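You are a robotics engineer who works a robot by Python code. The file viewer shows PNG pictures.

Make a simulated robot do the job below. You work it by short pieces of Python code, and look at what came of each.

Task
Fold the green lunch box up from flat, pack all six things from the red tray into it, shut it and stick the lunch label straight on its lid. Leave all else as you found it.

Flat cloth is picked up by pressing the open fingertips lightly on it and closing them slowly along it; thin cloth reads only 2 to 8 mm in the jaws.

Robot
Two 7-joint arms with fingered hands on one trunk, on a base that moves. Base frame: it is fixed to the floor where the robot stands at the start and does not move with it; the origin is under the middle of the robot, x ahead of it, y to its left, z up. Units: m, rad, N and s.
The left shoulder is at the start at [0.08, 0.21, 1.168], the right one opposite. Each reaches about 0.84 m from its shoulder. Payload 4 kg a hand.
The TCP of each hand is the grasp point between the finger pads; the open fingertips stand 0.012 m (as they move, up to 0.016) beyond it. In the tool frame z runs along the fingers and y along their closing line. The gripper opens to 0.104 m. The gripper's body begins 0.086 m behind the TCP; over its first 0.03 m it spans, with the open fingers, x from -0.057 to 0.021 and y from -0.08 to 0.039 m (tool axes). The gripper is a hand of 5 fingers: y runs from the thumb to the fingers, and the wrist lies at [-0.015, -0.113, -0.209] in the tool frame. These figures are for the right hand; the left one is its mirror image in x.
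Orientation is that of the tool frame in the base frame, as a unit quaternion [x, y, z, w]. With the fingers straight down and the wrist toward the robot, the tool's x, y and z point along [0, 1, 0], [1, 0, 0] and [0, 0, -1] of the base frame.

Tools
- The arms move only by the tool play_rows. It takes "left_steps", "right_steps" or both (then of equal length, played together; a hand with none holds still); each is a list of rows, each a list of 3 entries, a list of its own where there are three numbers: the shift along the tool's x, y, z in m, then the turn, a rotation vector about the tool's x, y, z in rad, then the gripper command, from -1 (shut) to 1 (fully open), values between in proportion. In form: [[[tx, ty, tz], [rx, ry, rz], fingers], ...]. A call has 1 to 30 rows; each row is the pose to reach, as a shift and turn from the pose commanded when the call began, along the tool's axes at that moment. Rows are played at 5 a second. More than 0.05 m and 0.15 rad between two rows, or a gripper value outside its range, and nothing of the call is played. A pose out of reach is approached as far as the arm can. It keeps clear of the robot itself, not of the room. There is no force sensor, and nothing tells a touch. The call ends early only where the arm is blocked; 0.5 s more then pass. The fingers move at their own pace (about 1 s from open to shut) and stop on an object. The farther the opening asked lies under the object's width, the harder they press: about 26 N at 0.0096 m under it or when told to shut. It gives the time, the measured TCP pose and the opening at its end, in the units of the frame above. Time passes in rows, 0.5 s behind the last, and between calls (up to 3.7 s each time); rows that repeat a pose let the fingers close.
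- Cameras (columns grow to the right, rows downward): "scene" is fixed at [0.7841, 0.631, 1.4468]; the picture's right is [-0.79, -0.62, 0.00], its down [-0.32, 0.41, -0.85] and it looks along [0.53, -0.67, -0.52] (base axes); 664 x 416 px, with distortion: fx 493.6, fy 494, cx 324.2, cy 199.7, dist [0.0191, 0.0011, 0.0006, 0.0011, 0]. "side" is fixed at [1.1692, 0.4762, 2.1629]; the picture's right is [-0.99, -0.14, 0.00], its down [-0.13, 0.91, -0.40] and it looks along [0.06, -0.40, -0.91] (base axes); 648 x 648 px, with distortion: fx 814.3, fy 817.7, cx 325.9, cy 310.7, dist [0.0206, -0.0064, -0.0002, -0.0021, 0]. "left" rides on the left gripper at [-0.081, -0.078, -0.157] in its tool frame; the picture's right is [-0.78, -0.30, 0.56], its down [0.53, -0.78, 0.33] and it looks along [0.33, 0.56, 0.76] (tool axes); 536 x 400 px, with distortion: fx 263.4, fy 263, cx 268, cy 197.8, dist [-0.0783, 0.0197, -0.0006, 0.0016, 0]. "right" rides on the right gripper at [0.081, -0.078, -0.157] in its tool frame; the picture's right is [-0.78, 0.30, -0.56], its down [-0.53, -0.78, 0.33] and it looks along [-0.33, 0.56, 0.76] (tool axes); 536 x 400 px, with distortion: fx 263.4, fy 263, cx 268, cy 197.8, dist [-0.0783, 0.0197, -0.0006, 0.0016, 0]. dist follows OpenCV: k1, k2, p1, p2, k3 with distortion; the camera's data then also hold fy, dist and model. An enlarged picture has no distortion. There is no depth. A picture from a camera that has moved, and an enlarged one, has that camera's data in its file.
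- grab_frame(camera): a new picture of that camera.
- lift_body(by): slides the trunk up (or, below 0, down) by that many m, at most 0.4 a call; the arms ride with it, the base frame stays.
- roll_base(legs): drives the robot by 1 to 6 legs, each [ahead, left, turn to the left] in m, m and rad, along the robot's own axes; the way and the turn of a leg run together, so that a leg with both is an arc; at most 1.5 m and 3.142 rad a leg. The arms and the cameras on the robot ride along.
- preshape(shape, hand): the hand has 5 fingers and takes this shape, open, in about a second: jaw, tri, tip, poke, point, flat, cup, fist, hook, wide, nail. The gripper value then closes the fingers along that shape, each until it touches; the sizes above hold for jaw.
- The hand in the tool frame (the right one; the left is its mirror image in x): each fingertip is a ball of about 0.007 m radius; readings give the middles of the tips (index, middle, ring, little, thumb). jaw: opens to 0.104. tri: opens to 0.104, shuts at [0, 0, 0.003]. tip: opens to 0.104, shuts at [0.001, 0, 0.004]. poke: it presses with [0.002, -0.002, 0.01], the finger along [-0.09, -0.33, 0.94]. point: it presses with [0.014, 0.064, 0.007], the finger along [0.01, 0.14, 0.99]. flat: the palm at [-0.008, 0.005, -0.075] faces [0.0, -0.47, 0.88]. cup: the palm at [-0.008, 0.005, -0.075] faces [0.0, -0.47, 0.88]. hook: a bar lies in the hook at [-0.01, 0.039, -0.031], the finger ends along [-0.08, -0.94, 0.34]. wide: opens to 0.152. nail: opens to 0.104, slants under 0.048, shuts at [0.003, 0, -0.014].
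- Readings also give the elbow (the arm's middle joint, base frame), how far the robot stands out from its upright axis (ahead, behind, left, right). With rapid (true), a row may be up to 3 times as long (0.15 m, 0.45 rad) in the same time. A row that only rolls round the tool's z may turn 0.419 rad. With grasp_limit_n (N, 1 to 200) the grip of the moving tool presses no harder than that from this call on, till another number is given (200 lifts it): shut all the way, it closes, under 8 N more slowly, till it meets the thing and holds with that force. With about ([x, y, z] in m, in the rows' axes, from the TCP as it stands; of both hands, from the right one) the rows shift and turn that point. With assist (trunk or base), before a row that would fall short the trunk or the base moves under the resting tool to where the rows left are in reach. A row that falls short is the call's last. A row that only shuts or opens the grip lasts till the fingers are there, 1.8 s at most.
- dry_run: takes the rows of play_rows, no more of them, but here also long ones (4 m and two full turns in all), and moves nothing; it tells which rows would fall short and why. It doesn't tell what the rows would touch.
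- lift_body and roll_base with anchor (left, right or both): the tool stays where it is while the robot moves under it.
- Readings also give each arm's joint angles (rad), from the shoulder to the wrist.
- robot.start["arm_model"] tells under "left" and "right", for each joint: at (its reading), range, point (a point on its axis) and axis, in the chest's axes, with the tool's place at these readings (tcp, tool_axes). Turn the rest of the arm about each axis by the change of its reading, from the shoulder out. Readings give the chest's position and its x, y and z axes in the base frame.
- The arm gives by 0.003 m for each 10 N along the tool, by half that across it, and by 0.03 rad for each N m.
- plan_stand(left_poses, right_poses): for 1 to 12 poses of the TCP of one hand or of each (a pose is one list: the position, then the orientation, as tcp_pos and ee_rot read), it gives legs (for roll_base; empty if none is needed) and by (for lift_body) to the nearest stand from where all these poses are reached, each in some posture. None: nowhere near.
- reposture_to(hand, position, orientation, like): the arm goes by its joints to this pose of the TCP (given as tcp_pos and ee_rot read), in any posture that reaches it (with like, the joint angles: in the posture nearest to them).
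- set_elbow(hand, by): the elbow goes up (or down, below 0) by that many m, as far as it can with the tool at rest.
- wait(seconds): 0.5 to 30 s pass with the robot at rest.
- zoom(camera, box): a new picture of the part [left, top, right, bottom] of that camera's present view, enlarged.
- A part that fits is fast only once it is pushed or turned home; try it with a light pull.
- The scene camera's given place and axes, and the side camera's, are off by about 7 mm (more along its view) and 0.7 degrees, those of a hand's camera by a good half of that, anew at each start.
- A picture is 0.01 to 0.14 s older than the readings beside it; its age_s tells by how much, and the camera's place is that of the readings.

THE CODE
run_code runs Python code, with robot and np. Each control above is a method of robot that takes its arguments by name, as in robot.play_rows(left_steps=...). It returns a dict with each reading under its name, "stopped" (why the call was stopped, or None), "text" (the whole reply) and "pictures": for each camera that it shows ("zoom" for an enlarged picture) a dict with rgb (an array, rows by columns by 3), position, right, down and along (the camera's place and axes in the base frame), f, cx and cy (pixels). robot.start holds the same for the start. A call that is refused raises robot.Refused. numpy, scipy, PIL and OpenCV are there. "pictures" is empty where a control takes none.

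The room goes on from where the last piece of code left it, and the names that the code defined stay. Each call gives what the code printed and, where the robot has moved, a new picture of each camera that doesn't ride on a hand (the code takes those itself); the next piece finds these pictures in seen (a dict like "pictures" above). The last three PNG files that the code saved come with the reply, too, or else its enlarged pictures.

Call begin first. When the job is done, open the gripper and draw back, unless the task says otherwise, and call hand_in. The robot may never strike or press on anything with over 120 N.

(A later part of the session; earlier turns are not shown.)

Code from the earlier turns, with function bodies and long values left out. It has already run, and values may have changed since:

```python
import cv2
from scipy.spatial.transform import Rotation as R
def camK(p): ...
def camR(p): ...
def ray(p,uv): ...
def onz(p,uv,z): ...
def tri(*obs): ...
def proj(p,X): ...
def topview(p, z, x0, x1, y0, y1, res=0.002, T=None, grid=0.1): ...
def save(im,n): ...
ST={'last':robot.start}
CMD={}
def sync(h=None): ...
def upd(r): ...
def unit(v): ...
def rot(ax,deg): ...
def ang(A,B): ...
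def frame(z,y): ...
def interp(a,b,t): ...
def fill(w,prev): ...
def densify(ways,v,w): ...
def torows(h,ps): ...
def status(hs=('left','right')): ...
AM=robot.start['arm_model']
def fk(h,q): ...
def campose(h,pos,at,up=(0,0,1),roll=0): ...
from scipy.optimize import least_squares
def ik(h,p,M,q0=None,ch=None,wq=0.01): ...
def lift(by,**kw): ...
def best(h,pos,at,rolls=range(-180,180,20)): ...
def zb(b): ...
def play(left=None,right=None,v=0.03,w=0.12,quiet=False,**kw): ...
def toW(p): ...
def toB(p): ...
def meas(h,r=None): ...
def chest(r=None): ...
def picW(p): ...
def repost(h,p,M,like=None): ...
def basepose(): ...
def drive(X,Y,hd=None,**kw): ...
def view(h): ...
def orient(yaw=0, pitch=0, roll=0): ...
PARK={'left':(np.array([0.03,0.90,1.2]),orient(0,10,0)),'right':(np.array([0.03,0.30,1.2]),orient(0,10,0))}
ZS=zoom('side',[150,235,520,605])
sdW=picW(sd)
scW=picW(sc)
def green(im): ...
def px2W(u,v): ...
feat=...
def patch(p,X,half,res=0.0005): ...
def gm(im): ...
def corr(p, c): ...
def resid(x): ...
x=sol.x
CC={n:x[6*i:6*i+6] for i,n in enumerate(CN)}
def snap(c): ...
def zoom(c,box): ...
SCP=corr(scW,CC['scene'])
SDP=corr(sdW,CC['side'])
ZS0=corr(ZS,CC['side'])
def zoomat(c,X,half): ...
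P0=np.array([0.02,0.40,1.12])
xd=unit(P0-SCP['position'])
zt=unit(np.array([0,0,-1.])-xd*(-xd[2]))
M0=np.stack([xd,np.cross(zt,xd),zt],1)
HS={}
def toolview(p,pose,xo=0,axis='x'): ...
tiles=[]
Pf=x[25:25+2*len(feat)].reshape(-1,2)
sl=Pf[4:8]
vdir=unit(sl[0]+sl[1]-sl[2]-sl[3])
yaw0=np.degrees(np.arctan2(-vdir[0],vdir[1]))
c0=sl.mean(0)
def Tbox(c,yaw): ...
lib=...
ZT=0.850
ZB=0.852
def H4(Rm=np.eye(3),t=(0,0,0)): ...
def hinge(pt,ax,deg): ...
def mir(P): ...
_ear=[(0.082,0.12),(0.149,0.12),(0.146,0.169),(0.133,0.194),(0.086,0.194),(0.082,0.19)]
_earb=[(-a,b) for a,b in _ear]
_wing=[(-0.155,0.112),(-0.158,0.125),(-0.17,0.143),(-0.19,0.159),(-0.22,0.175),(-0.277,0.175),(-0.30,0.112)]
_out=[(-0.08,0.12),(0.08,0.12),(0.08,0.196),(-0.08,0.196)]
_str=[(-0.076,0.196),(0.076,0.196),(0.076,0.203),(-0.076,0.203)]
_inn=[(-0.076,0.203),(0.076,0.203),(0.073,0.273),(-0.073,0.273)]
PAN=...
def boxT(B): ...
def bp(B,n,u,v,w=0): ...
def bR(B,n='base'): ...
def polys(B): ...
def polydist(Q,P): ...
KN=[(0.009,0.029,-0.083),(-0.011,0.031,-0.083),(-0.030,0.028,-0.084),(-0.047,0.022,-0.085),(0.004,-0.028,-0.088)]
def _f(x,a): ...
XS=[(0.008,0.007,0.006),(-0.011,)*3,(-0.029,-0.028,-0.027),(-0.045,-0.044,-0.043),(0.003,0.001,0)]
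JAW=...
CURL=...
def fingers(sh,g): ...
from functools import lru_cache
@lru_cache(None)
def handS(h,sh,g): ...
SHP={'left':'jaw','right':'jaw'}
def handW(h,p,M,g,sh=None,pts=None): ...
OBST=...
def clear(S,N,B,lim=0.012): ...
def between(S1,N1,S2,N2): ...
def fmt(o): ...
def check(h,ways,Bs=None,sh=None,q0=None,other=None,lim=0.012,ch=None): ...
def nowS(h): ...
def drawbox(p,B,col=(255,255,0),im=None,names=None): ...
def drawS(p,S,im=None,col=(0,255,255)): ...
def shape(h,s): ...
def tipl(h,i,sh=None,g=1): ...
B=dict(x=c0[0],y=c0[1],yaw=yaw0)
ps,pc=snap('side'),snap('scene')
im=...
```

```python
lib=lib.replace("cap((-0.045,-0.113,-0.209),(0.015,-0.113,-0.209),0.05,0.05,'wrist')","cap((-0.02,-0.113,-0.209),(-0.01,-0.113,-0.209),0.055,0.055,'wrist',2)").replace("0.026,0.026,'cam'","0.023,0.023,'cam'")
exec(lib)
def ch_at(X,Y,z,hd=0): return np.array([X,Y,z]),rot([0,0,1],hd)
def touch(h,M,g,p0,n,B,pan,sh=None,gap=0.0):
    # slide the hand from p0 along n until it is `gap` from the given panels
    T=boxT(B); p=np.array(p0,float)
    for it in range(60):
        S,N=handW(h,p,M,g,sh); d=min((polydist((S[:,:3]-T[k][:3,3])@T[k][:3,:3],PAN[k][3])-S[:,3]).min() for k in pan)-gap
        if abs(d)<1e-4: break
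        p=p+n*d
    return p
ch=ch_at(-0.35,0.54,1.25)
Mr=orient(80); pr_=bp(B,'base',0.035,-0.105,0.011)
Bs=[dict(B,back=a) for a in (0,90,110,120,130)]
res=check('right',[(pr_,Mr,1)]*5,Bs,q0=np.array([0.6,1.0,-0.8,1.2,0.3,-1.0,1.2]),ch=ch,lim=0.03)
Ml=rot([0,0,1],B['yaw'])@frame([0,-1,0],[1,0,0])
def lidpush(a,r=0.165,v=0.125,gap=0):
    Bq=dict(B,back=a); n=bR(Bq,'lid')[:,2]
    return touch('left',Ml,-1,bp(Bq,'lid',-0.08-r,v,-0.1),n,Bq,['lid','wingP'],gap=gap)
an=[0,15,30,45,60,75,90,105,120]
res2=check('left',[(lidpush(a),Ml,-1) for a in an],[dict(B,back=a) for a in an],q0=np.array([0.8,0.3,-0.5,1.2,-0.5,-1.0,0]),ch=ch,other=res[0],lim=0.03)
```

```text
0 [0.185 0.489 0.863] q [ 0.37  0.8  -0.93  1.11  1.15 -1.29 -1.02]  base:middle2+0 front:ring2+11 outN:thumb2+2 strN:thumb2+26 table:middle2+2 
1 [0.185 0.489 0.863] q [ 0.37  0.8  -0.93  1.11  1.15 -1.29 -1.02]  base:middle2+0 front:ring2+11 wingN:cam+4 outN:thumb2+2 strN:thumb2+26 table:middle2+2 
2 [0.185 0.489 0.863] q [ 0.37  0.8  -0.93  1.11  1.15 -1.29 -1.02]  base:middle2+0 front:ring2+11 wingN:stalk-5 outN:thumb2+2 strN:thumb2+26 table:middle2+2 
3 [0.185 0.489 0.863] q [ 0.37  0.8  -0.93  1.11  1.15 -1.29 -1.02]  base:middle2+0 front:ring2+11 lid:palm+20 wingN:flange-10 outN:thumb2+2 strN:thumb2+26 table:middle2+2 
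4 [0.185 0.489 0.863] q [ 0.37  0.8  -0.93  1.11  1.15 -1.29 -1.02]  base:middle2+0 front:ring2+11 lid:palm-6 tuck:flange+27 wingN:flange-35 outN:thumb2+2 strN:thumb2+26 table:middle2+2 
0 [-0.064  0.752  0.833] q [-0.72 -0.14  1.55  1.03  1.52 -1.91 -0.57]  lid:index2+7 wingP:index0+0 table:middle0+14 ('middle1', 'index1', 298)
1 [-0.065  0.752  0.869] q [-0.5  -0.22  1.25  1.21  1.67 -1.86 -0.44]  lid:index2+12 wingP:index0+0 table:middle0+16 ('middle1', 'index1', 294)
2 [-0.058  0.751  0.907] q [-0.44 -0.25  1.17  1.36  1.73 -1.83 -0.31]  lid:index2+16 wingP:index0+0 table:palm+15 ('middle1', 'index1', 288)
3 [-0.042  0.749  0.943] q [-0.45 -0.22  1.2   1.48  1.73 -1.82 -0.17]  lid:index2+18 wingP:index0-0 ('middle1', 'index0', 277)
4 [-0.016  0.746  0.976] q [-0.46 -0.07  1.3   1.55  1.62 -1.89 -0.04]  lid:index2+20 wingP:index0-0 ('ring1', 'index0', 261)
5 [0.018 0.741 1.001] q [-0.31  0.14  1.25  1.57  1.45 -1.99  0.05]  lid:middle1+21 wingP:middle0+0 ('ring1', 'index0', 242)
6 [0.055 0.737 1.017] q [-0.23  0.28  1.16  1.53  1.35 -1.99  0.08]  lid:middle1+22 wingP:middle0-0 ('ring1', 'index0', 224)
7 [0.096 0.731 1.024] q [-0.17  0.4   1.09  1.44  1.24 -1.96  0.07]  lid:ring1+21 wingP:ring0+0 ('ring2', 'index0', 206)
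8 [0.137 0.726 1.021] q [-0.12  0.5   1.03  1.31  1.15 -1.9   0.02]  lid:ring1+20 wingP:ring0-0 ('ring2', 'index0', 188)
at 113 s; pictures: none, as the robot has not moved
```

```python
lib2=r'''
def ikc(h,p,M,q0=None,ch=None):
    # posture nearest the middle of the ranges
    c,C=ch or chest(); lo,hi=np.array(AM[h]['range']).T; mid=(lo+hi)/2; hw=(hi-lo)/2
    pl=C.T@(p-c); Ml=C.T@M
    def f(q):
        a,Bm,_,_=fk(h,q); return np.concatenate([(a-pl)*30,R.from_matrix(Ml.T@Bm).as_rotvec()*6,0.1*((q-mid)/hw)**3,0.01*(q-mid)])
    q0=np.array(ST['last'][h+'_joint angles'] if q0 is None else q0,float)
    s=least_squares(f,np.clip(q0,lo+0.021,hi-0.021),bounds=(lo+0.02,hi-0.02),max_nfev=60)
    a,Bm,pts,_=fk(h,s.x); return s.x,np.linalg.norm(a-pl),np.degrees(ang(Bm,Ml)),c+pts@C.T,np.minimum(s.x-lo,hi-s.x).min()
SEEDS=[np.array(s,float) for s in ([0.1,0.5,-0.1,2.0,0,-1.5,0],[1.0,1.2,-1.3,1.5,0.6,-0.6,1.0],[0.8,1.0,-1.3,1.4,1.2,-1.0,-1.0],[0.5,0.3,-0.7,1.2,-1.0,0.5,1.5])]
def postures(h,p,M,ch=None):
    out=[]
    for s in SEEDS:
        r=ikc(h,p,M,s,ch)
        if not any(np.abs(r[0]-o[0]).max()<0.15 for o in out): out.append(r)
    out.sort(key=lambda r:(r[1]>0.002,-r[4]))
    for r in out: print('  ',h,np.round(r[0],2),'err %.3f %.1f margin %.2f'%(r[1],r[2],r[4]),'elbow',np.round(r[3][3],2))
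    return out
'''
exec(lib2)
for yw in (-90,-65,-45):
    Ml=rot([0,0,1],B['yaw'])@orient(0,0,0)
    Ml=rot([0,0,1],B['yaw']+yw+90)@frame([0,-1,0],[1,0,0])
    for a in (0,50,100):
        print(yw,a); postures('left',lidpush(a),Ml,ch)
postures('right',pr_,Mr,ch);
```

```text
-90 0
   left [-1.17 -0.68  0.93  1.03 -0.59  1.41  2.33] err 0.000 0.0 margin 0.48 elbow [-0.36  0.93  1.02]
   left [-0.91 -0.43  1.22  1.03  2.03 -1.62 -0.63] err 0.000 0.0 margin 0.38 elbow [-0.37  0.84  0.98]
   left [ 1.85  0.77 -2.34  1.03  2.79 -1.35 -0.93] err 0.000 0.1 margin 0.02 elbow [-0.35  0.96  1.04]
   left [ 1.85  0.06 -0.88  0.99  1.36 -1.99 -0.59] err 0.007 0.7 margin 0.02 elbow [-0.29  0.75  0.95]
-90 50
   left [-0.79 -0.48  1.21  1.51  2.03 -1.54 -0.22] err 0.000 0.0 margin 0.47 elbow [-0.39  0.84  0.99]
   left [-1.07 -0.83  1.02  1.51 -0.64  1.24  2.67] err 0.000 0.0 margin 0.33 elbow [-0.4   0.94  1.05]
   left [ 1.85  1.02 -2.25  1.48  2.84 -1.15 -0.69] err 0.004 2.0 margin 0.02 elbow [-0.36  1.    1.1 ]
   left [ 1.85  0.01 -0.93  1.46  1.53 -1.99 -0.12] err 0.014 1.3 margin 0.02 elbow [-0.28  0.74  0.95]
-90 100
   left [ 1.05  0.23 -0.48  1.48  1.68 -1.61  0.11] err 0.000 0.0 margin 0.39 elbow [-0.26  0.8   0.95]
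   left [ 1.38  1.3  -2.21  1.48  0.27  0.96  2.33] err 0.000 0.0 margin 0.36 elbow [-0.23  1.04  1.18]
-65 0
   left [ 0.04 -0.42  0.65  1.24  1.95 -1.48 -0.65] err 0.000 0.0 margin 0.53 elbow [-0.41  0.73  0.98]
   left [-0.71 -0.72  0.58  1.24 -0.38  1.13  2.14] err 0.000 0.0 margin 0.43 elbow [-0.44  0.88  1.04]
   left [ 1.85  0.57 -2.2   0.74  2.84 -1.5  -1.03] err 0.040 15.0 margin 0.02 elbow [-0.33  0.91  1.  ]
-65 50
   left [ 0.15 -0.47  0.58  1.76  1.87 -1.35 -0.21] err 0.000 0.0 margin 0.66 elbow [-0.42  0.72  0.99]
   left [-0.67 -0.88  0.7   1.76 -0.5   0.85  2.48] err 0.000 0.0 margin 0.27 elbow [-0.47  0.89  1.07]
   left [ 1.85  1.03 -2.22  1.58  2.84 -0.88 -0.62] err 0.042 18.1 margin 0.02 elbow [-0.36  1.    1.1 ]
-65 100
   left [-0.04 -0.13  0.6   1.78  1.6  -1.17  0.11] err 0.000 0.0 margin 0.79 elbow [-0.33  0.74  0.95]
   left [-1.3  -0.91  1.02  1.78 -0.17  0.46  2.47] err 0.000 0.0 margin 0.24 elbow [-0.35  0.98  1.07]
   left [ 1.85  0.88 -2.09  1.77  2.84 -0.47 -0.56] err 0.002 0.8 margin 0.02 elbow [-0.35  0.97  1.07]
-45 0
   left [ 0.68 -0.53  0.3   1.35  1.93 -1.4  -0.73] err 0.000 0.0 margin 0.61 elbow [-0.4   0.64  1.  ]
   left [-0.36 -0.75  0.32  1.35 -0.17  0.98  1.89] err 0.000 0.0 margin 0.40 elbow [-0.48  0.82  1.04]
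   left [ 1.85  0.55 -2.55  0.71  0.33  1.49  1.78] err 0.056 18.9 margin 0.02 elbow [-0.33  0.91  1.  ]
-45 50
   left [ 0.74 -0.66  0.18  1.91  1.81 -1.2  -0.34] err 0.000 0.0 margin 0.49 elbow [-0.42  0.61  1.03]
   left [-0.36 -0.92  0.39  1.91 -0.26  0.6   2.1 ] err 0.000 0.0 margin 0.24 elbow [-0.51  0.83  1.08]
-45 100
   left [ 0.48 -0.35 -0.03  1.95  1.53 -0.72  0.04] err 0.000 0.0 margin 0.62 elbow [-0.38  0.69  0.98]
   left [-0.97 -0.7   0.77  1.95  0.43  0.15  1.61] err 0.000 0.0 margin 0.45 elbow [-0.4   0.91  1.03]
   left [ 1.5   1.2  -2.48  1.95  1.67  0.82  0.84] err 0.000 0.0 margin 0.09 elbow [-0.27  1.04  1.16]
   right [ 0.5   1.07 -1.49  1.11 -1.53  1.    2.18] err 0.000 0.0 margin 0.83 elbow [-0.05  0.19  1.11]
   right [ 0.43  0.87 -1.1   1.11  1.28 -1.21 -0.99] err 0.000 0.0 margin 0.80 elbow [-0.08  0.22  1.05]
at 113 s; pictures: none, as the robot has not moved
```

```python
drive(-0.39,0.56,0); lift(-0.1)
Mr=orient(85); pr_=bp(B,'base',0.04,-0.11,0.011)
up=np.array([0,0,1.])
check('right',[(pr_+up*0.1,Mr,1),(pr_,Mr,1)],B)
play(right=[(pr_+up*0.12,Mr,1),(pr_+up*0.012,Mr,1)])
for dz in (0.004,0.002,0,-0.002,-0.004):
    play(right=[(pr_+up*dz,Mr,1)]*2); print(ST['last']['right_fingertips'])
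```

```text
None [] [-0.3894  0.5606  0.1138]
None [1.3748, 0.5246, 1.2688] [-0.644, 0.196]
0 [0.189 0.483 0.963] q [ 0.43  1.24 -1.33  0.95  1.73 -1.23 -1.1 ]   
1 [0.189 0.483 0.863] q [ 0.35  1.08 -1.35  0.76  1.71 -1.11 -1.3 ]  base:middle2+0 front:ring2+11 outN:thumb2+2 table:middle2+2 
right p [0.1915 0.4829 0.8755] err mm [ 2.4 -0.   0.5] deg 0.1 open 0.0976 q [ 0.39  1.19 -1.56  0.81  1.92 -1.04 -1.29]
right p [0.1925 0.481  0.8657] err mm [ 3.4 -1.9 -1.3] deg 0.1 open 0.0976 q [ 0.38  1.17 -1.56  0.78  1.92 -1.04 -1.31]
[[0.0066, 0.0537, 0.004], [-0.0101, 0.0583, 0.0037], [-0.0263, 0.0597, 0.0002], [-0.0425, 0.0567, -0.0178], [0.0001, -0.0606, 0.0016]]
right p [0.1909 0.4825 0.8656] err mm [ 1.8 -0.4  0.6] deg 0.1 open 0.0976 q [ 0.38  1.17 -1.56  0.78  1.92 -1.04 -1.31]
[[0.0066, 0.0537, 0.004], [-0.0101, 0.0583, 0.0037], [-0.0263, 0.0597, 0.0002], [-0.0425, 0.0567, -0.0178], [0.0001, -0.0606, 0.0016]]
right p [0.1924 0.4833 0.8642] err mm [3.3 0.3 1.2] deg 0.4 open 0.0977 q [ 0.38  1.17 -1.55  0.77  1.92 -1.04 -1.32]
[[0.0066, 0.0537, 0.004], [-0.0101, 0.0583, 0.0037], [-0.0263, 0.0597, 0.0002], [-0.0425, 0.0567, -0.0178], [0.0001, -0.0606, 0.0016]]
right p [0.192  0.4831 0.8638] err mm [2.9 0.2 2.8] deg 0.6 open 0.0976 q [ 0.38  1.16 -1.55  0.77  1.92 -1.04 -1.32]
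[[0.0066, 0.0537, 0.004], [-0.0101, 0.0583, 0.0037], [-0.0263, 0.0597, 0.0002], [-0.0425, 0.0567, -0.0178], [0.0001, -0.0606, 0.0016]]
right p [0.192  0.482  0.8626] err mm [ 2.9 -0.9  3.6] deg 0.9 open 0.0971 q [ 0.38  1.16 -1.54  0.77  1.92 -1.04 -1.33]
[[0.0066, 0.0537, 0.004], [-0.0101, 0.0583, 0.0037], [-0.0263, 0.0597, 0.0002], [-0.0425, 0.0567, -0.0178], [0.0001, -0.0606, 0.0016]]
at 127 s; pictures: scene, side
```

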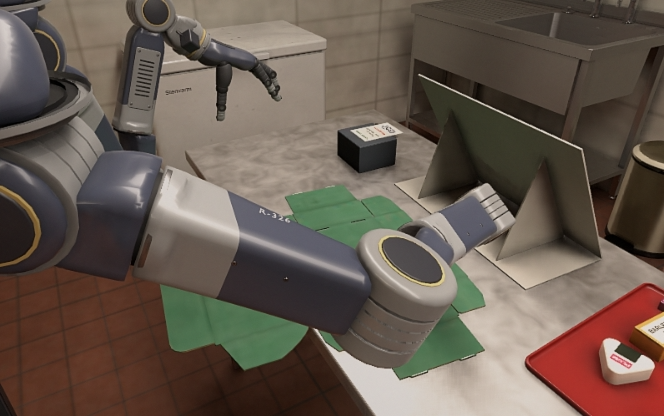

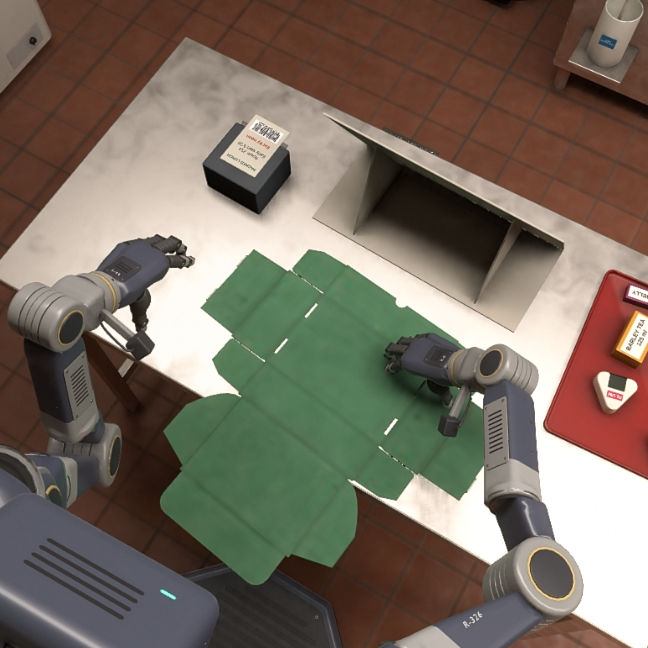

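```python
Ml=rot([0,0,1],B['yaw']+25)@frame([0,-1,0],[1,0,0])
ps0=lidpush(0,r=0.18,v=0.115,gap=0.012)
ways=[((-0.03,0.92,1.02),interp(CMD['left'],[ps0,Ml,-1],0.5)[1],-1),((-0.07,0.86,0.93),Ml,-1),((ps0[0],0.84,ps0[2]),Ml,-1),(ps0,Ml,-1)]
check('left',ways,B,lim=0.03)
an=[0,15,30,45,60,75,90,100]
check('left',[(lidpush(a,0.18,0.115),Ml,-1) for a in an],[dict(B,back=a) for a in an],q0=np.array([0.04,-0.42,0.65,1.24,1.95,-1.48,-0.65]),lim=0.02);
```

```text
0 [-0.03  0.92  1.02] q [ 0.88  0.27  0.35  1.82  1.12 -1.96 -0.27]   
1 [-0.07  0.86  0.93] q [ 0.92 -0.03  0.37  1.35  1.5  -1.9  -0.26]   
2 [-0.08  0.84  0.82] q [ 0.97  0.04  0.39  0.9   1.31 -1.88 -0.68]   
3 [-0.08   0.744  0.82 ] q [ 0.96 -0.24  0.13  1.12  1.51 -1.69 -0.7 ]  lid:index2+17 wingP:index0+12 
0 [-0.08   0.744  0.832] q [ 0.05 -0.38  0.55  1.18  1.97 -1.4  -0.71]  lid:index2+5 wingP:index0+0 
1 [-0.08   0.744  0.878] q [ 0.08 -0.47  0.51  1.4   1.98 -1.34 -0.58]  lid:index2+5 wingP:index0+0 
2 [-0.068  0.742  0.922] q [ 0.08 -0.51  0.5   1.58  1.97 -1.28 -0.45]  lid:index2+5 wingP:index0-0 
3 [-0.045  0.739  0.963] q [ 0.06 -0.49  0.5   1.72  1.92 -1.2  -0.3 ]  lid:index2+5 wingP:index0+0 
4 [-0.011  0.735  0.996] q [ 0.02 -0.41  0.51  1.8   1.83 -1.13 -0.14]  lid:index2+5 wingP:index0-0 
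5 [0.027 0.73  1.019] q [-0.02 -0.29  0.52  1.82  1.71 -1.09 -0.  ]  lid:index2+8 wingP:middle0-0 
6 [0.069 0.725 1.032] q [-0.05 -0.14  0.51  1.77  1.6  -1.07  0.09]  lid:middle2+11 wingP:middle0-0 
7 [0.099 0.721 1.035] q [-0.06 -0.04  0.51  1.71  1.53 -1.06  0.12]  lid:ring2+10 wingP:middle0-0
at 127 s; pictures: none, as the robot has not moved
```

```python
play(left=ways[:3],v=0.025); 
if ST['ok']: play(left=ways[3:],v=0.02)
if ST['ok']: play(left=[(lidpush(a,0.18,0.115),Ml,-1) for a in (0,10,20,30)],v=0.012)
def look(B=None,zs=None,half=0.33):
    c=np.array([B['x'],B['y'],0.92]) if zs is None else np.array(zs)
    a=zoomat('side',c,half); b=zoomat('scene',c,half)
    ia=drawbox(a,B) if B else a['rgb']; ib=drawbox(b,B) if B else b['rgb']
    save(ia,'a.png'); save(ib,'b.png'); return a,b
a,b=look(dict(B,back=30)); pl=snap('left'); save(drawbox(pl,dict(B,back=30)),'c.png')
```

```text
left p [-0.0778  0.843   0.8196] err mm [ 2.6  3.  -0.7] deg 0.2 open 0.0002 q [ 0.9   0.05  0.48  0.89  1.3  -1.89 -0.68]
left p [-0.0789  0.7451  0.8202] err mm [ 1.5  1.4 -0.1] deg 0.2 open 0.0002 q [ 0.77 -0.25  0.24  1.11  1.59 -1.64 -0.7 ]
left p [-0.0657  0.742   0.921 ] err mm [ 2.  -0.1 -1.3] deg 0.2 open 0.0002 q [ 0.81 -0.39  0.16  1.58  1.63 -1.59 -0.38]
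at 140 s; pictures: scene, side, a.png, b.png, c.png
```

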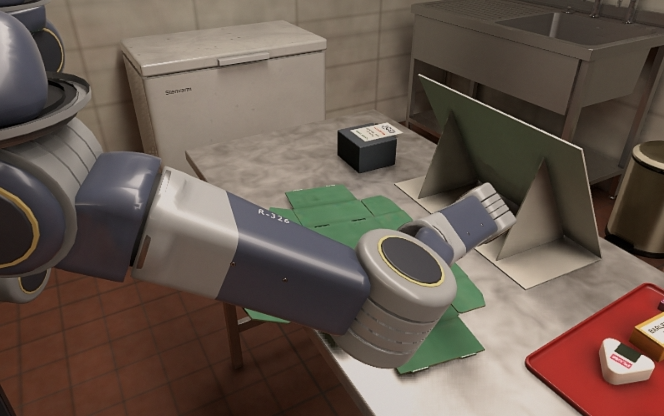

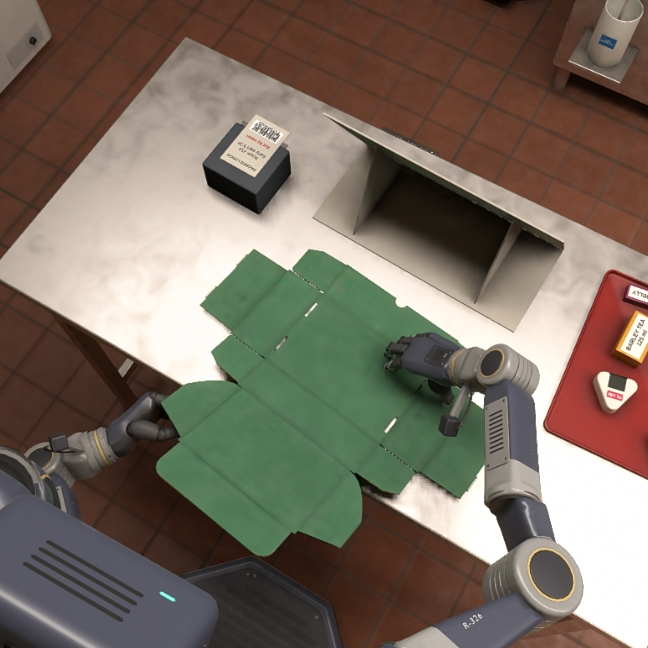

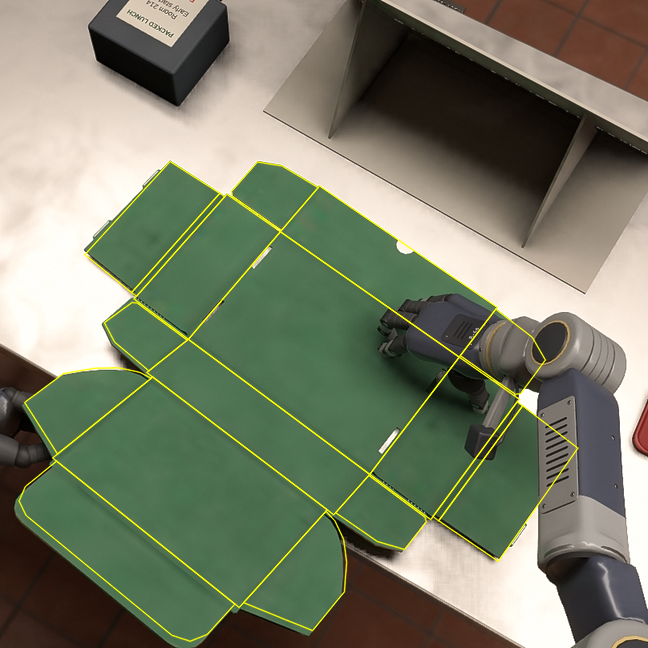

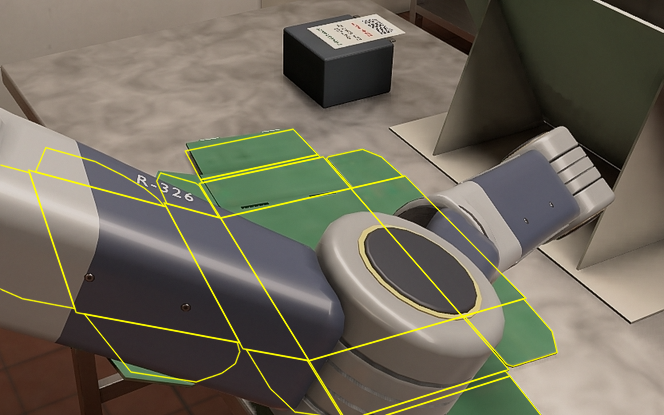

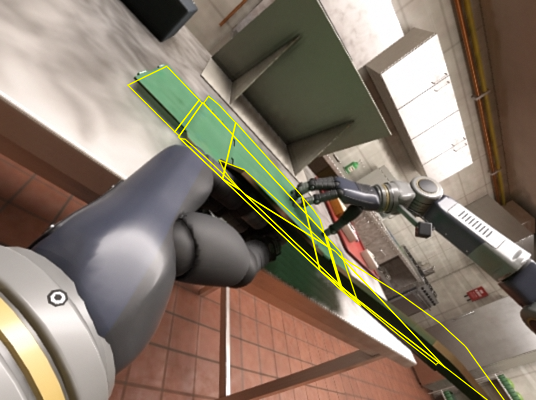

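```python
play(left=[(lidpush(a,0.18,0.115),Ml,-1) for a in (40,50,60,65)],v=0.012); status(['right'])
def look(B=None,zs=None,half=0.33,cams=('side','left','right'),draw=True):
    c=np.array([B['x'],B['y'],0.92]) if zs is None else np.array(zs)
    out={}
    for cn in cams:
        out[cn]=zoomat(cn,c,half) if cn in('side','scene') else snap(cn)
    ims={cn:(drawbox(p,B) if (B and draw) else p['rgb']) for cn,p in out.items()}
    big=[ims[c] for c in ims if c in('side','scene')]; sm=[ims[c] for c in ims if c in('left','right')]
    for im,n in zip(big+([np.hstack(sm)] if sm else []),['a.png','b.png','c.png']): save(im,n)
    return out
o=look(dict(B,back=65))
```

```text
left p [0.0045 0.7341 1.0058] err mm [2.5 0.8 0.4] deg 0.3 open 0.0002 q [ 0.75 -0.3   0.    1.82  1.58 -1.36 -0.05]
right p [0.194  0.4822 0.8649] err mm [ 4.9 -0.7  5.9] deg 1.1 open 0.0945 q [ 0.38  1.16 -1.54  0.77  1.93 -1.04 -1.33]
at 145 s; pictures: scene, side, a.png, b.png
```

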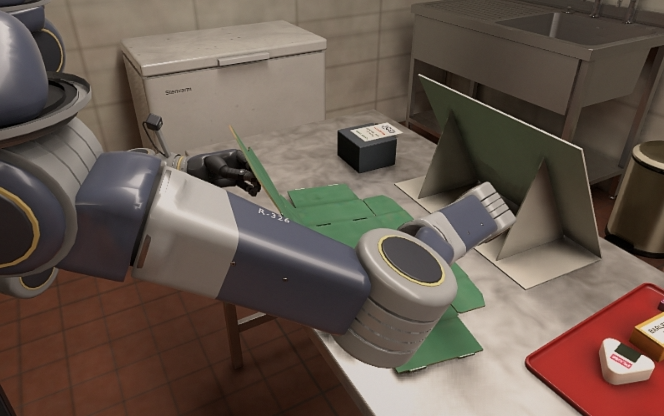

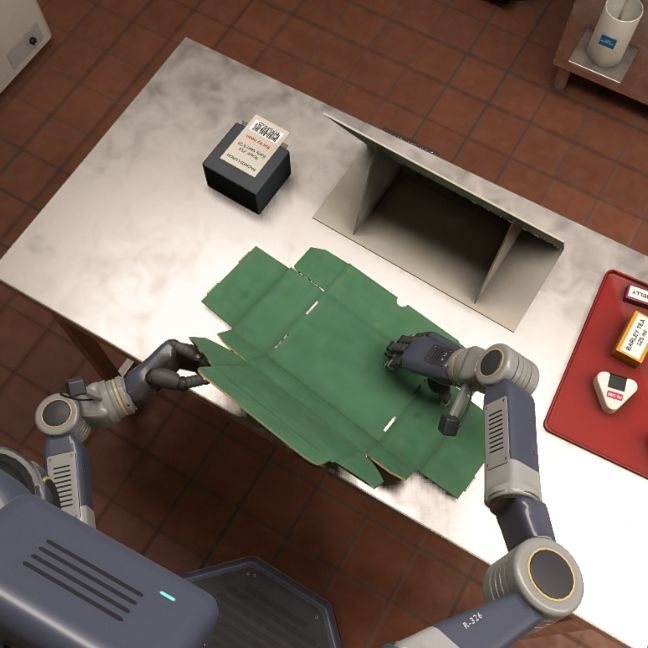

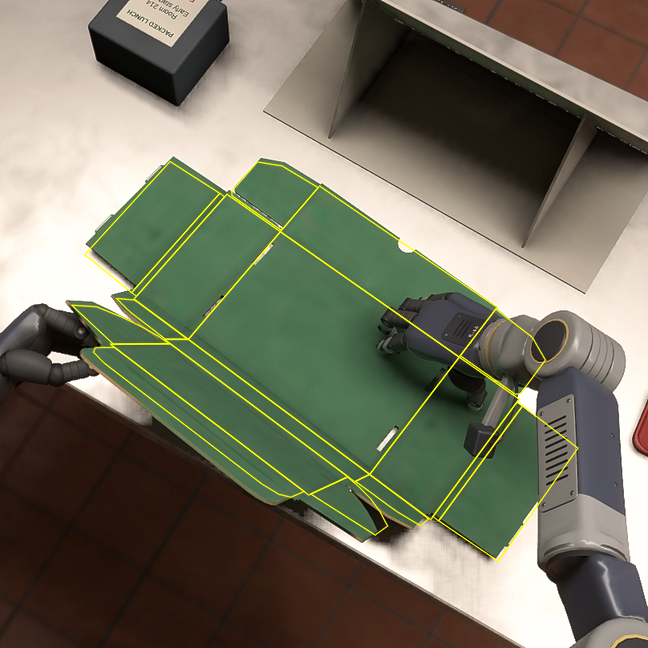

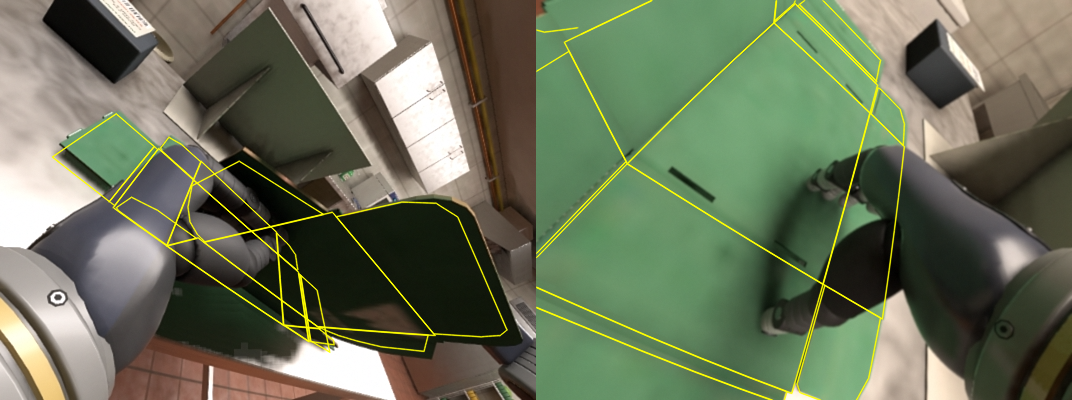

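```python
play(left=[(lidpush(a,0.18,0.115),Ml,-1) for a in (75,85,95,102)],v=0.012); status(['right'])
o=look(dict(B,back=102))
```

```text
left p [0.1075 0.7218 1.0357] err mm [2.3 1.5 1.2] deg 0.2 open 0.0002 q [ 0.63 -0.02 -0.18  1.7   1.51 -1.07  0.13]
right p [0.193  0.485  0.8638] err mm [3.9 2.1 4.8] deg 0.9 open 0.099 q [ 0.38  1.16 -1.55  0.77  1.92 -1.03 -1.32]
at 150 s; pictures: scene, side, a.png, b.png
```

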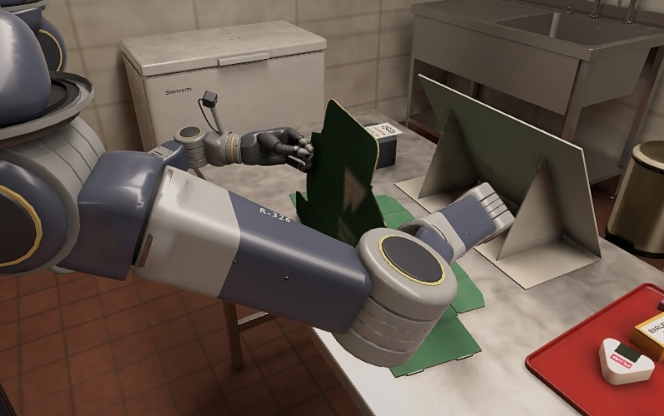

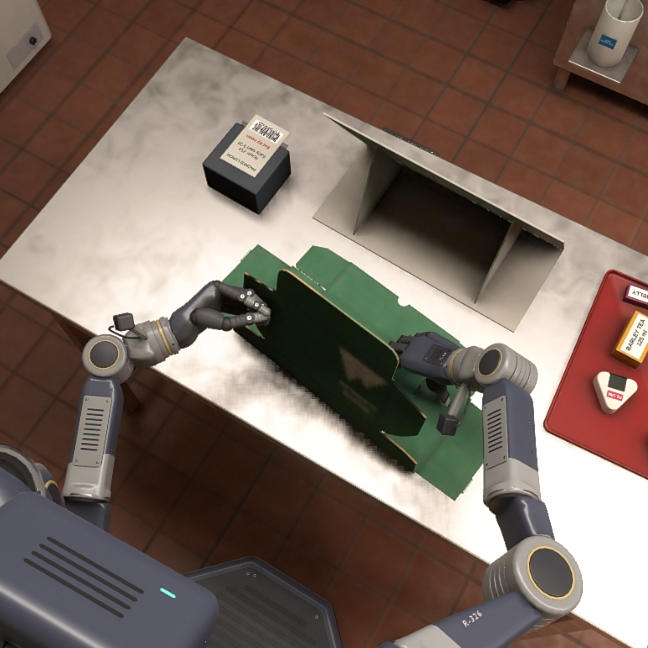

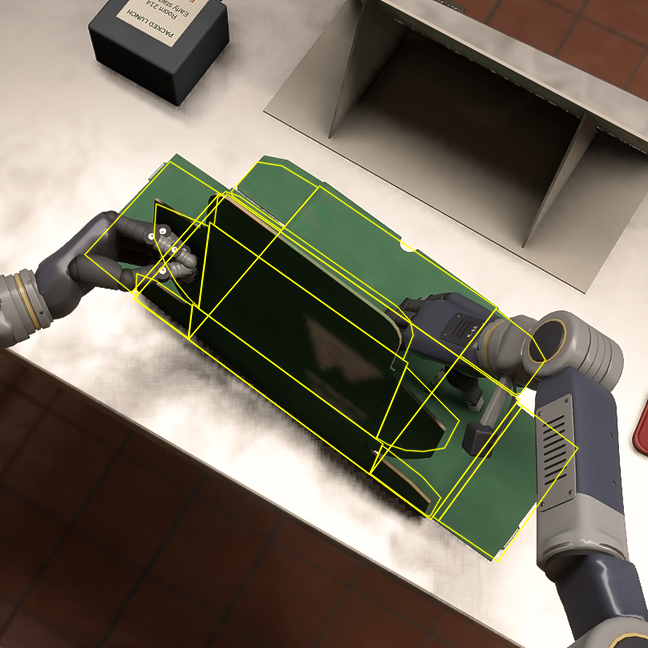

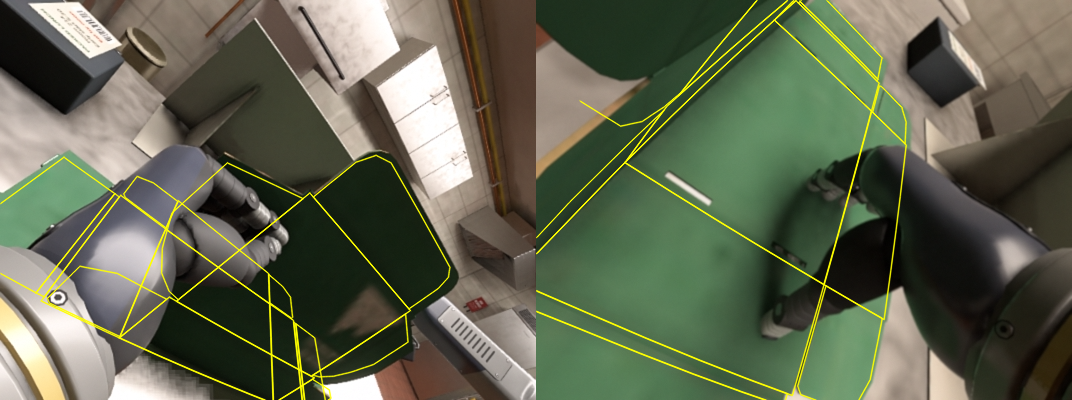

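```python
play(left=[(lidpush(a,0.18,0.115),Ml,-1) for a in (90,75,60,50)],v=0.015); status(['right'])
o=look(dict(B,back=70))
```

```text
left p [-0.0316  0.7387  0.9749] err mm [2.9 0.8 0.1] deg 0.2 open 0.0002 q [ 0.79 -0.38  0.08  1.76  1.62 -1.49 -0.19]
right p [0.1934 0.4826 0.8626] err mm [ 4.3 -0.3  3.6] deg 1.1 open 0.1018 q [ 0.38  1.16 -1.54  0.77  1.93 -1.03 -1.33]
at 153 s; pictures: scene, side, a.png, b.png
```

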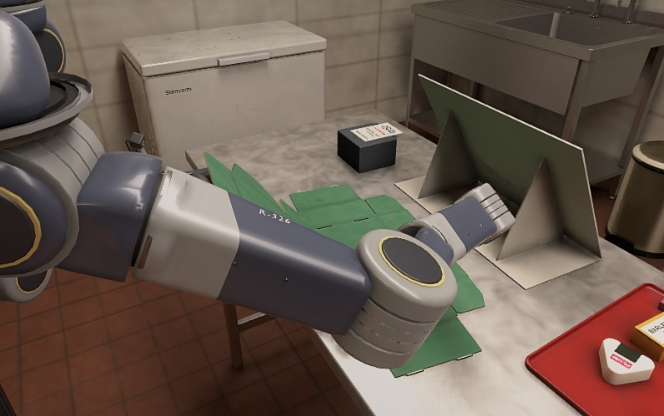

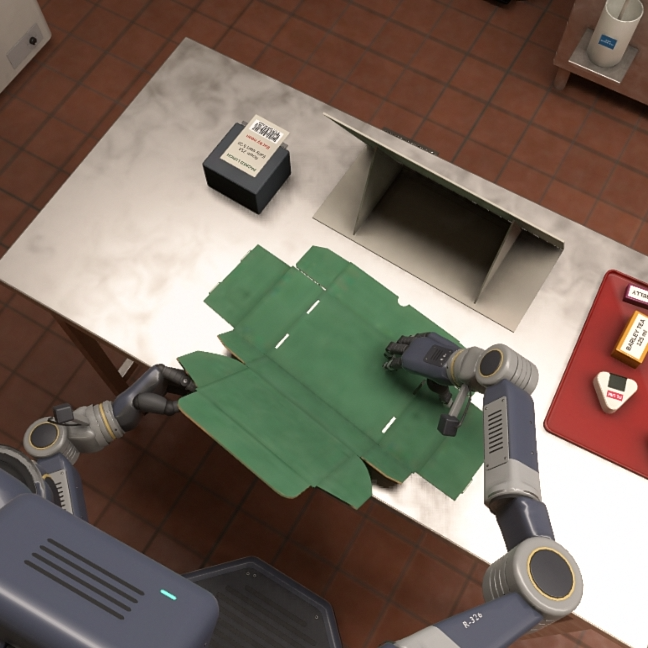

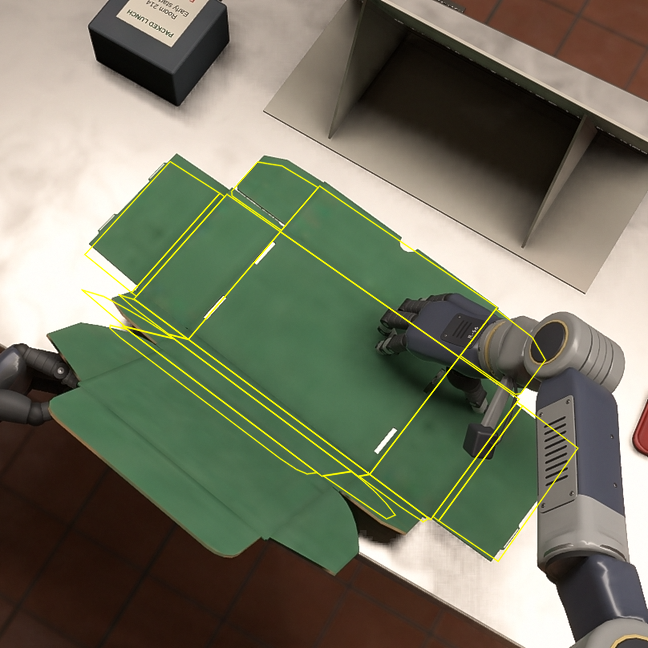

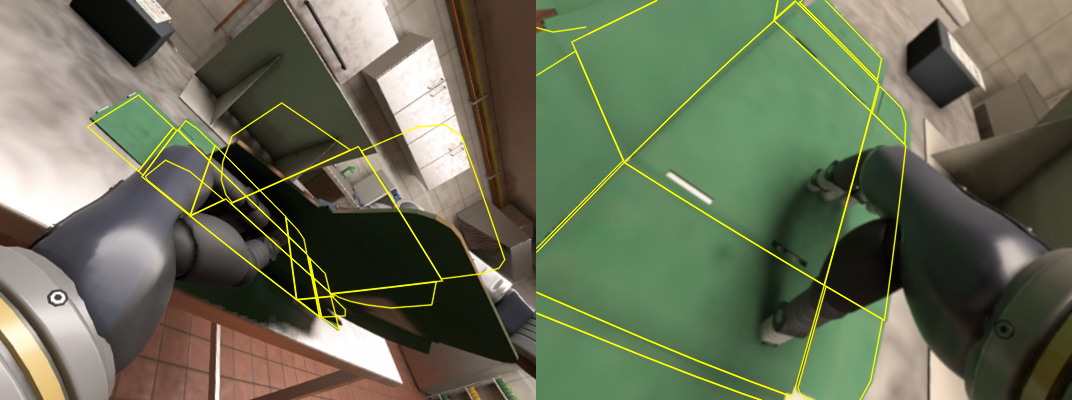

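```python
play(left=[(lidpush(a,0.18,0.115),Ml,-1) for a in (35,20,10)],v=0.015)
lib3=r'''
def fitpts(B,free,obs,prior=0.002):
    # obs: (picture, panel, u, v, (px,py))
    sc_=np.array([0.01 if k in('x','y','dz') else 5. for k in free]); b0=np.array([B.get(k,0) for k in free],float)
    def f(x):
        Bq=dict(B,**dict(zip(free,b0+x*sc_))); T=boxT(Bq)
        return np.concatenate([proj(p,(T[n]@[u,v,0,1])[:3])[0]-np.array(px) for p,n,u,v,px in obs]+[x*prior*10])
    s=least_squares(f,np.zeros(len(free))); Bq=dict(B,**{k:float(v) for k,v in zip(free,b0+s.x*sc_)})
    print({k:round(Bq[k],4 if k in('x','y','dz') else 1) for k in free},'res',np.round(np.linalg.norm(s.fun[:2*len(obs)].reshape(-1,2),axis=1),1)); return Bq
'''
exec(lib3)
o=look(dict(B,back=30),draw=False)
```

```text
left p [-0.0798  0.746   0.8646] err mm [1.5 2.2 1.6] deg 0.2 open 0.0002 q [ 0.79 -0.33  0.22  1.34  1.61 -1.64 -0.56]
at 156 s; pictures: scene, side, a.png, b.png
```

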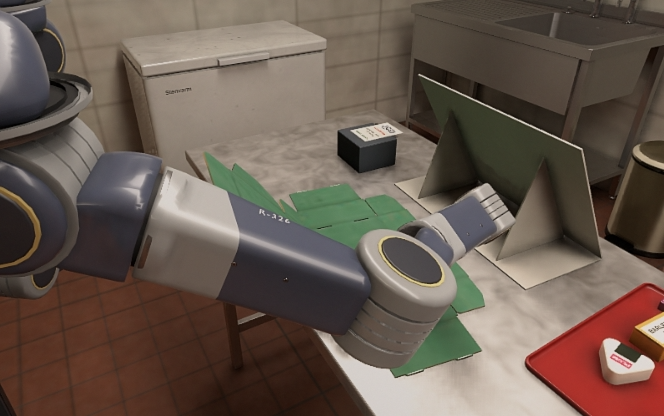

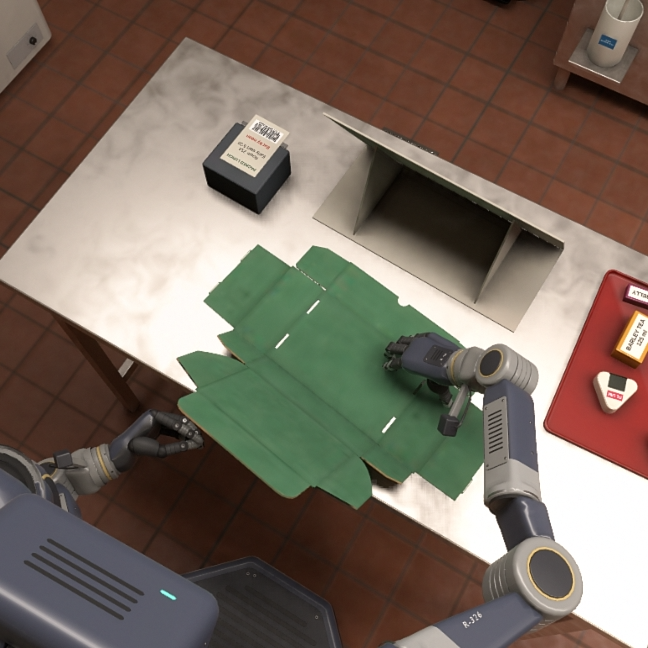

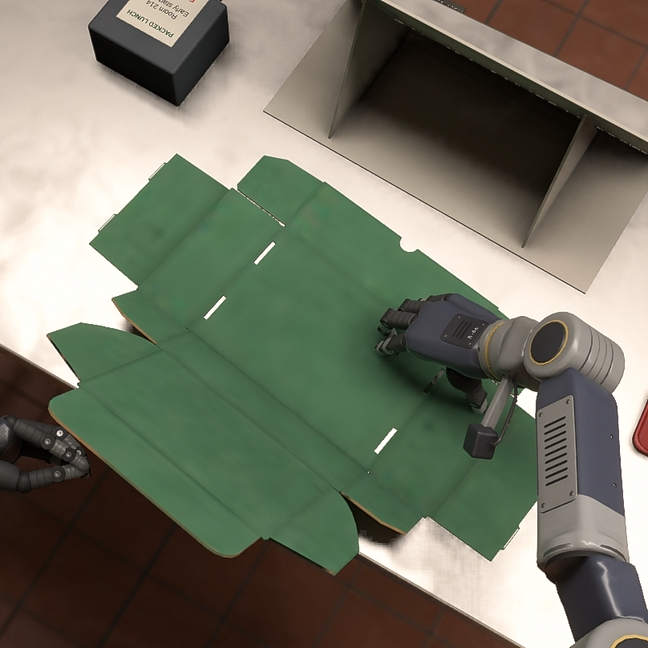

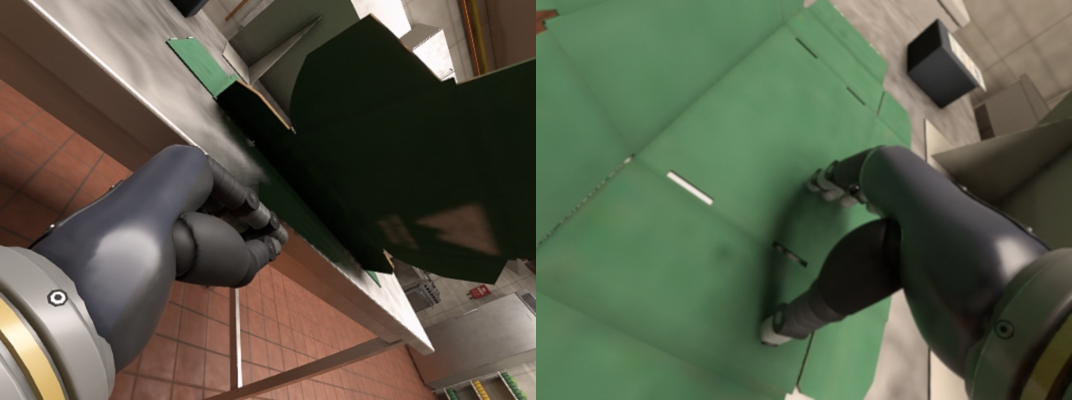

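```python
p=o['side']; pl=o['left']
B=fitpts(dict(B,back=45),['x','y','yaw','back','lid','wingP'],[(p,'innP',0.073,0.273,(177,154)),(p,'innP',-0.073,0.273,(90,244)),(p,'innN',-0.073,-0.273,(490,562)),(p,'base',-0.042,-0.1165,(385,441)),(p,'base',0.042,0.1165,(264,253)),
 (p,'beP',-0.133,0.194,(112,299)),(p,'beN',-0.133,-0.194,(406,533)),(p,'wingP',-0.277,0.175,(48,335)),(p,'wingP',-0.22,0.175,(81,323)),(p,'wingN',-0.277,-0.175,(334,574)),(p,'wingN',-0.22,-0.175,(358,553)),
 (pl,'wingP',-0.277,0.175,(369,13)),(pl,'beP',-0.133,0.194,(235,81))])
save(drawbox(p,B),'a.png'); save(drawbox(pl,B),'b.png')
```

```text
{'x': 0.1673, 'y': 0.5989, 'yaw': -9.0, 'back': 49.9, 'lid': 0.6, 'wingP': 2.1} res [0.8 1.2 0.9 0.5 1.  0.6 1.5 1.9 1.1 1.  0.4 1.2 1.4]
at 156 s; pictures: a.png, b.png
```

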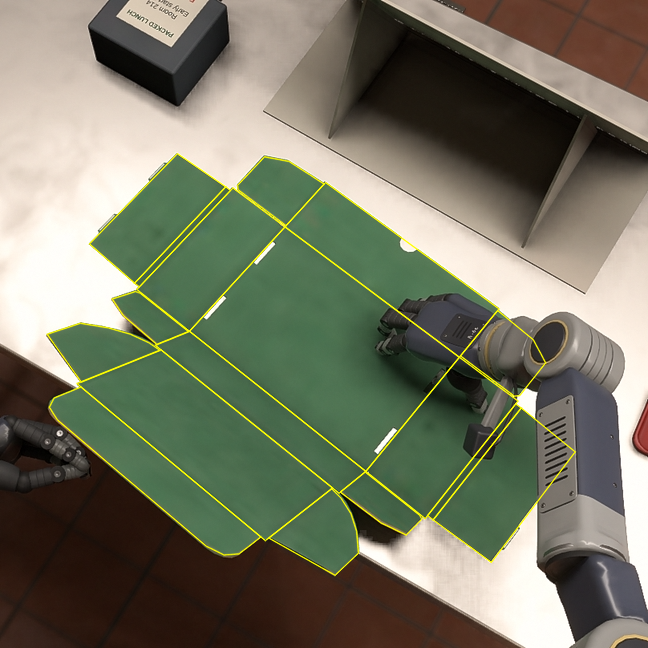

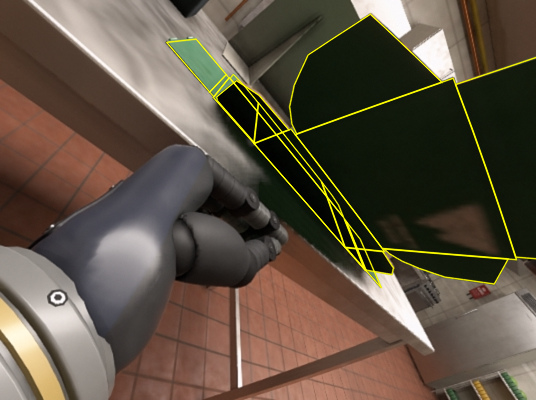

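```python
play(left=[((-0.09,0.88,0.87),Ml,-1),((-0.05,0.97,1.0),Ml,-1),((0.02,1.0,1.08),orient(0,30),-1)])
im=topview(SDP,0.851,-0.05,0.68,0.0,1.3,res=0.001,grid=0.05); save(im,'a.png')
for n,a,b in [('stand base R',(527,289),(514,332)),('stand base L',(394,183),(313,217)),('top L',(419,75),(324,113)),('top R',(583,149),(564,243)),('far corner',(375,110),(187,38))]: print(n,tri((SCP,a),(SDP,b)))
```

```text
left p [0.0216 1.001  1.0816] err mm [1.6 1.  1.6] deg 0.2 open 0.0002 q [ 0.99  0.35  0.13  2.02  0.94 -1.58 -0.7 ]
stand base R (array([0.3621, 0.383 , 0.8525]), [0.0007, 0.0007])
stand base L (array([0.3788, 0.7995, 0.8554]), [0.0007, 0.0007])
top L (array([0.4228, 0.7992, 1.1104]), [0.0003, 0.0003])
top R (array([0.4006, 0.3804, 1.1129]), [0.0008, 0.0008])
far corner (array([0.6158, 1.2413, 0.846 ]), [0.0014, 0.0014])
at 161 s; pictures: scene, side, a.png
```

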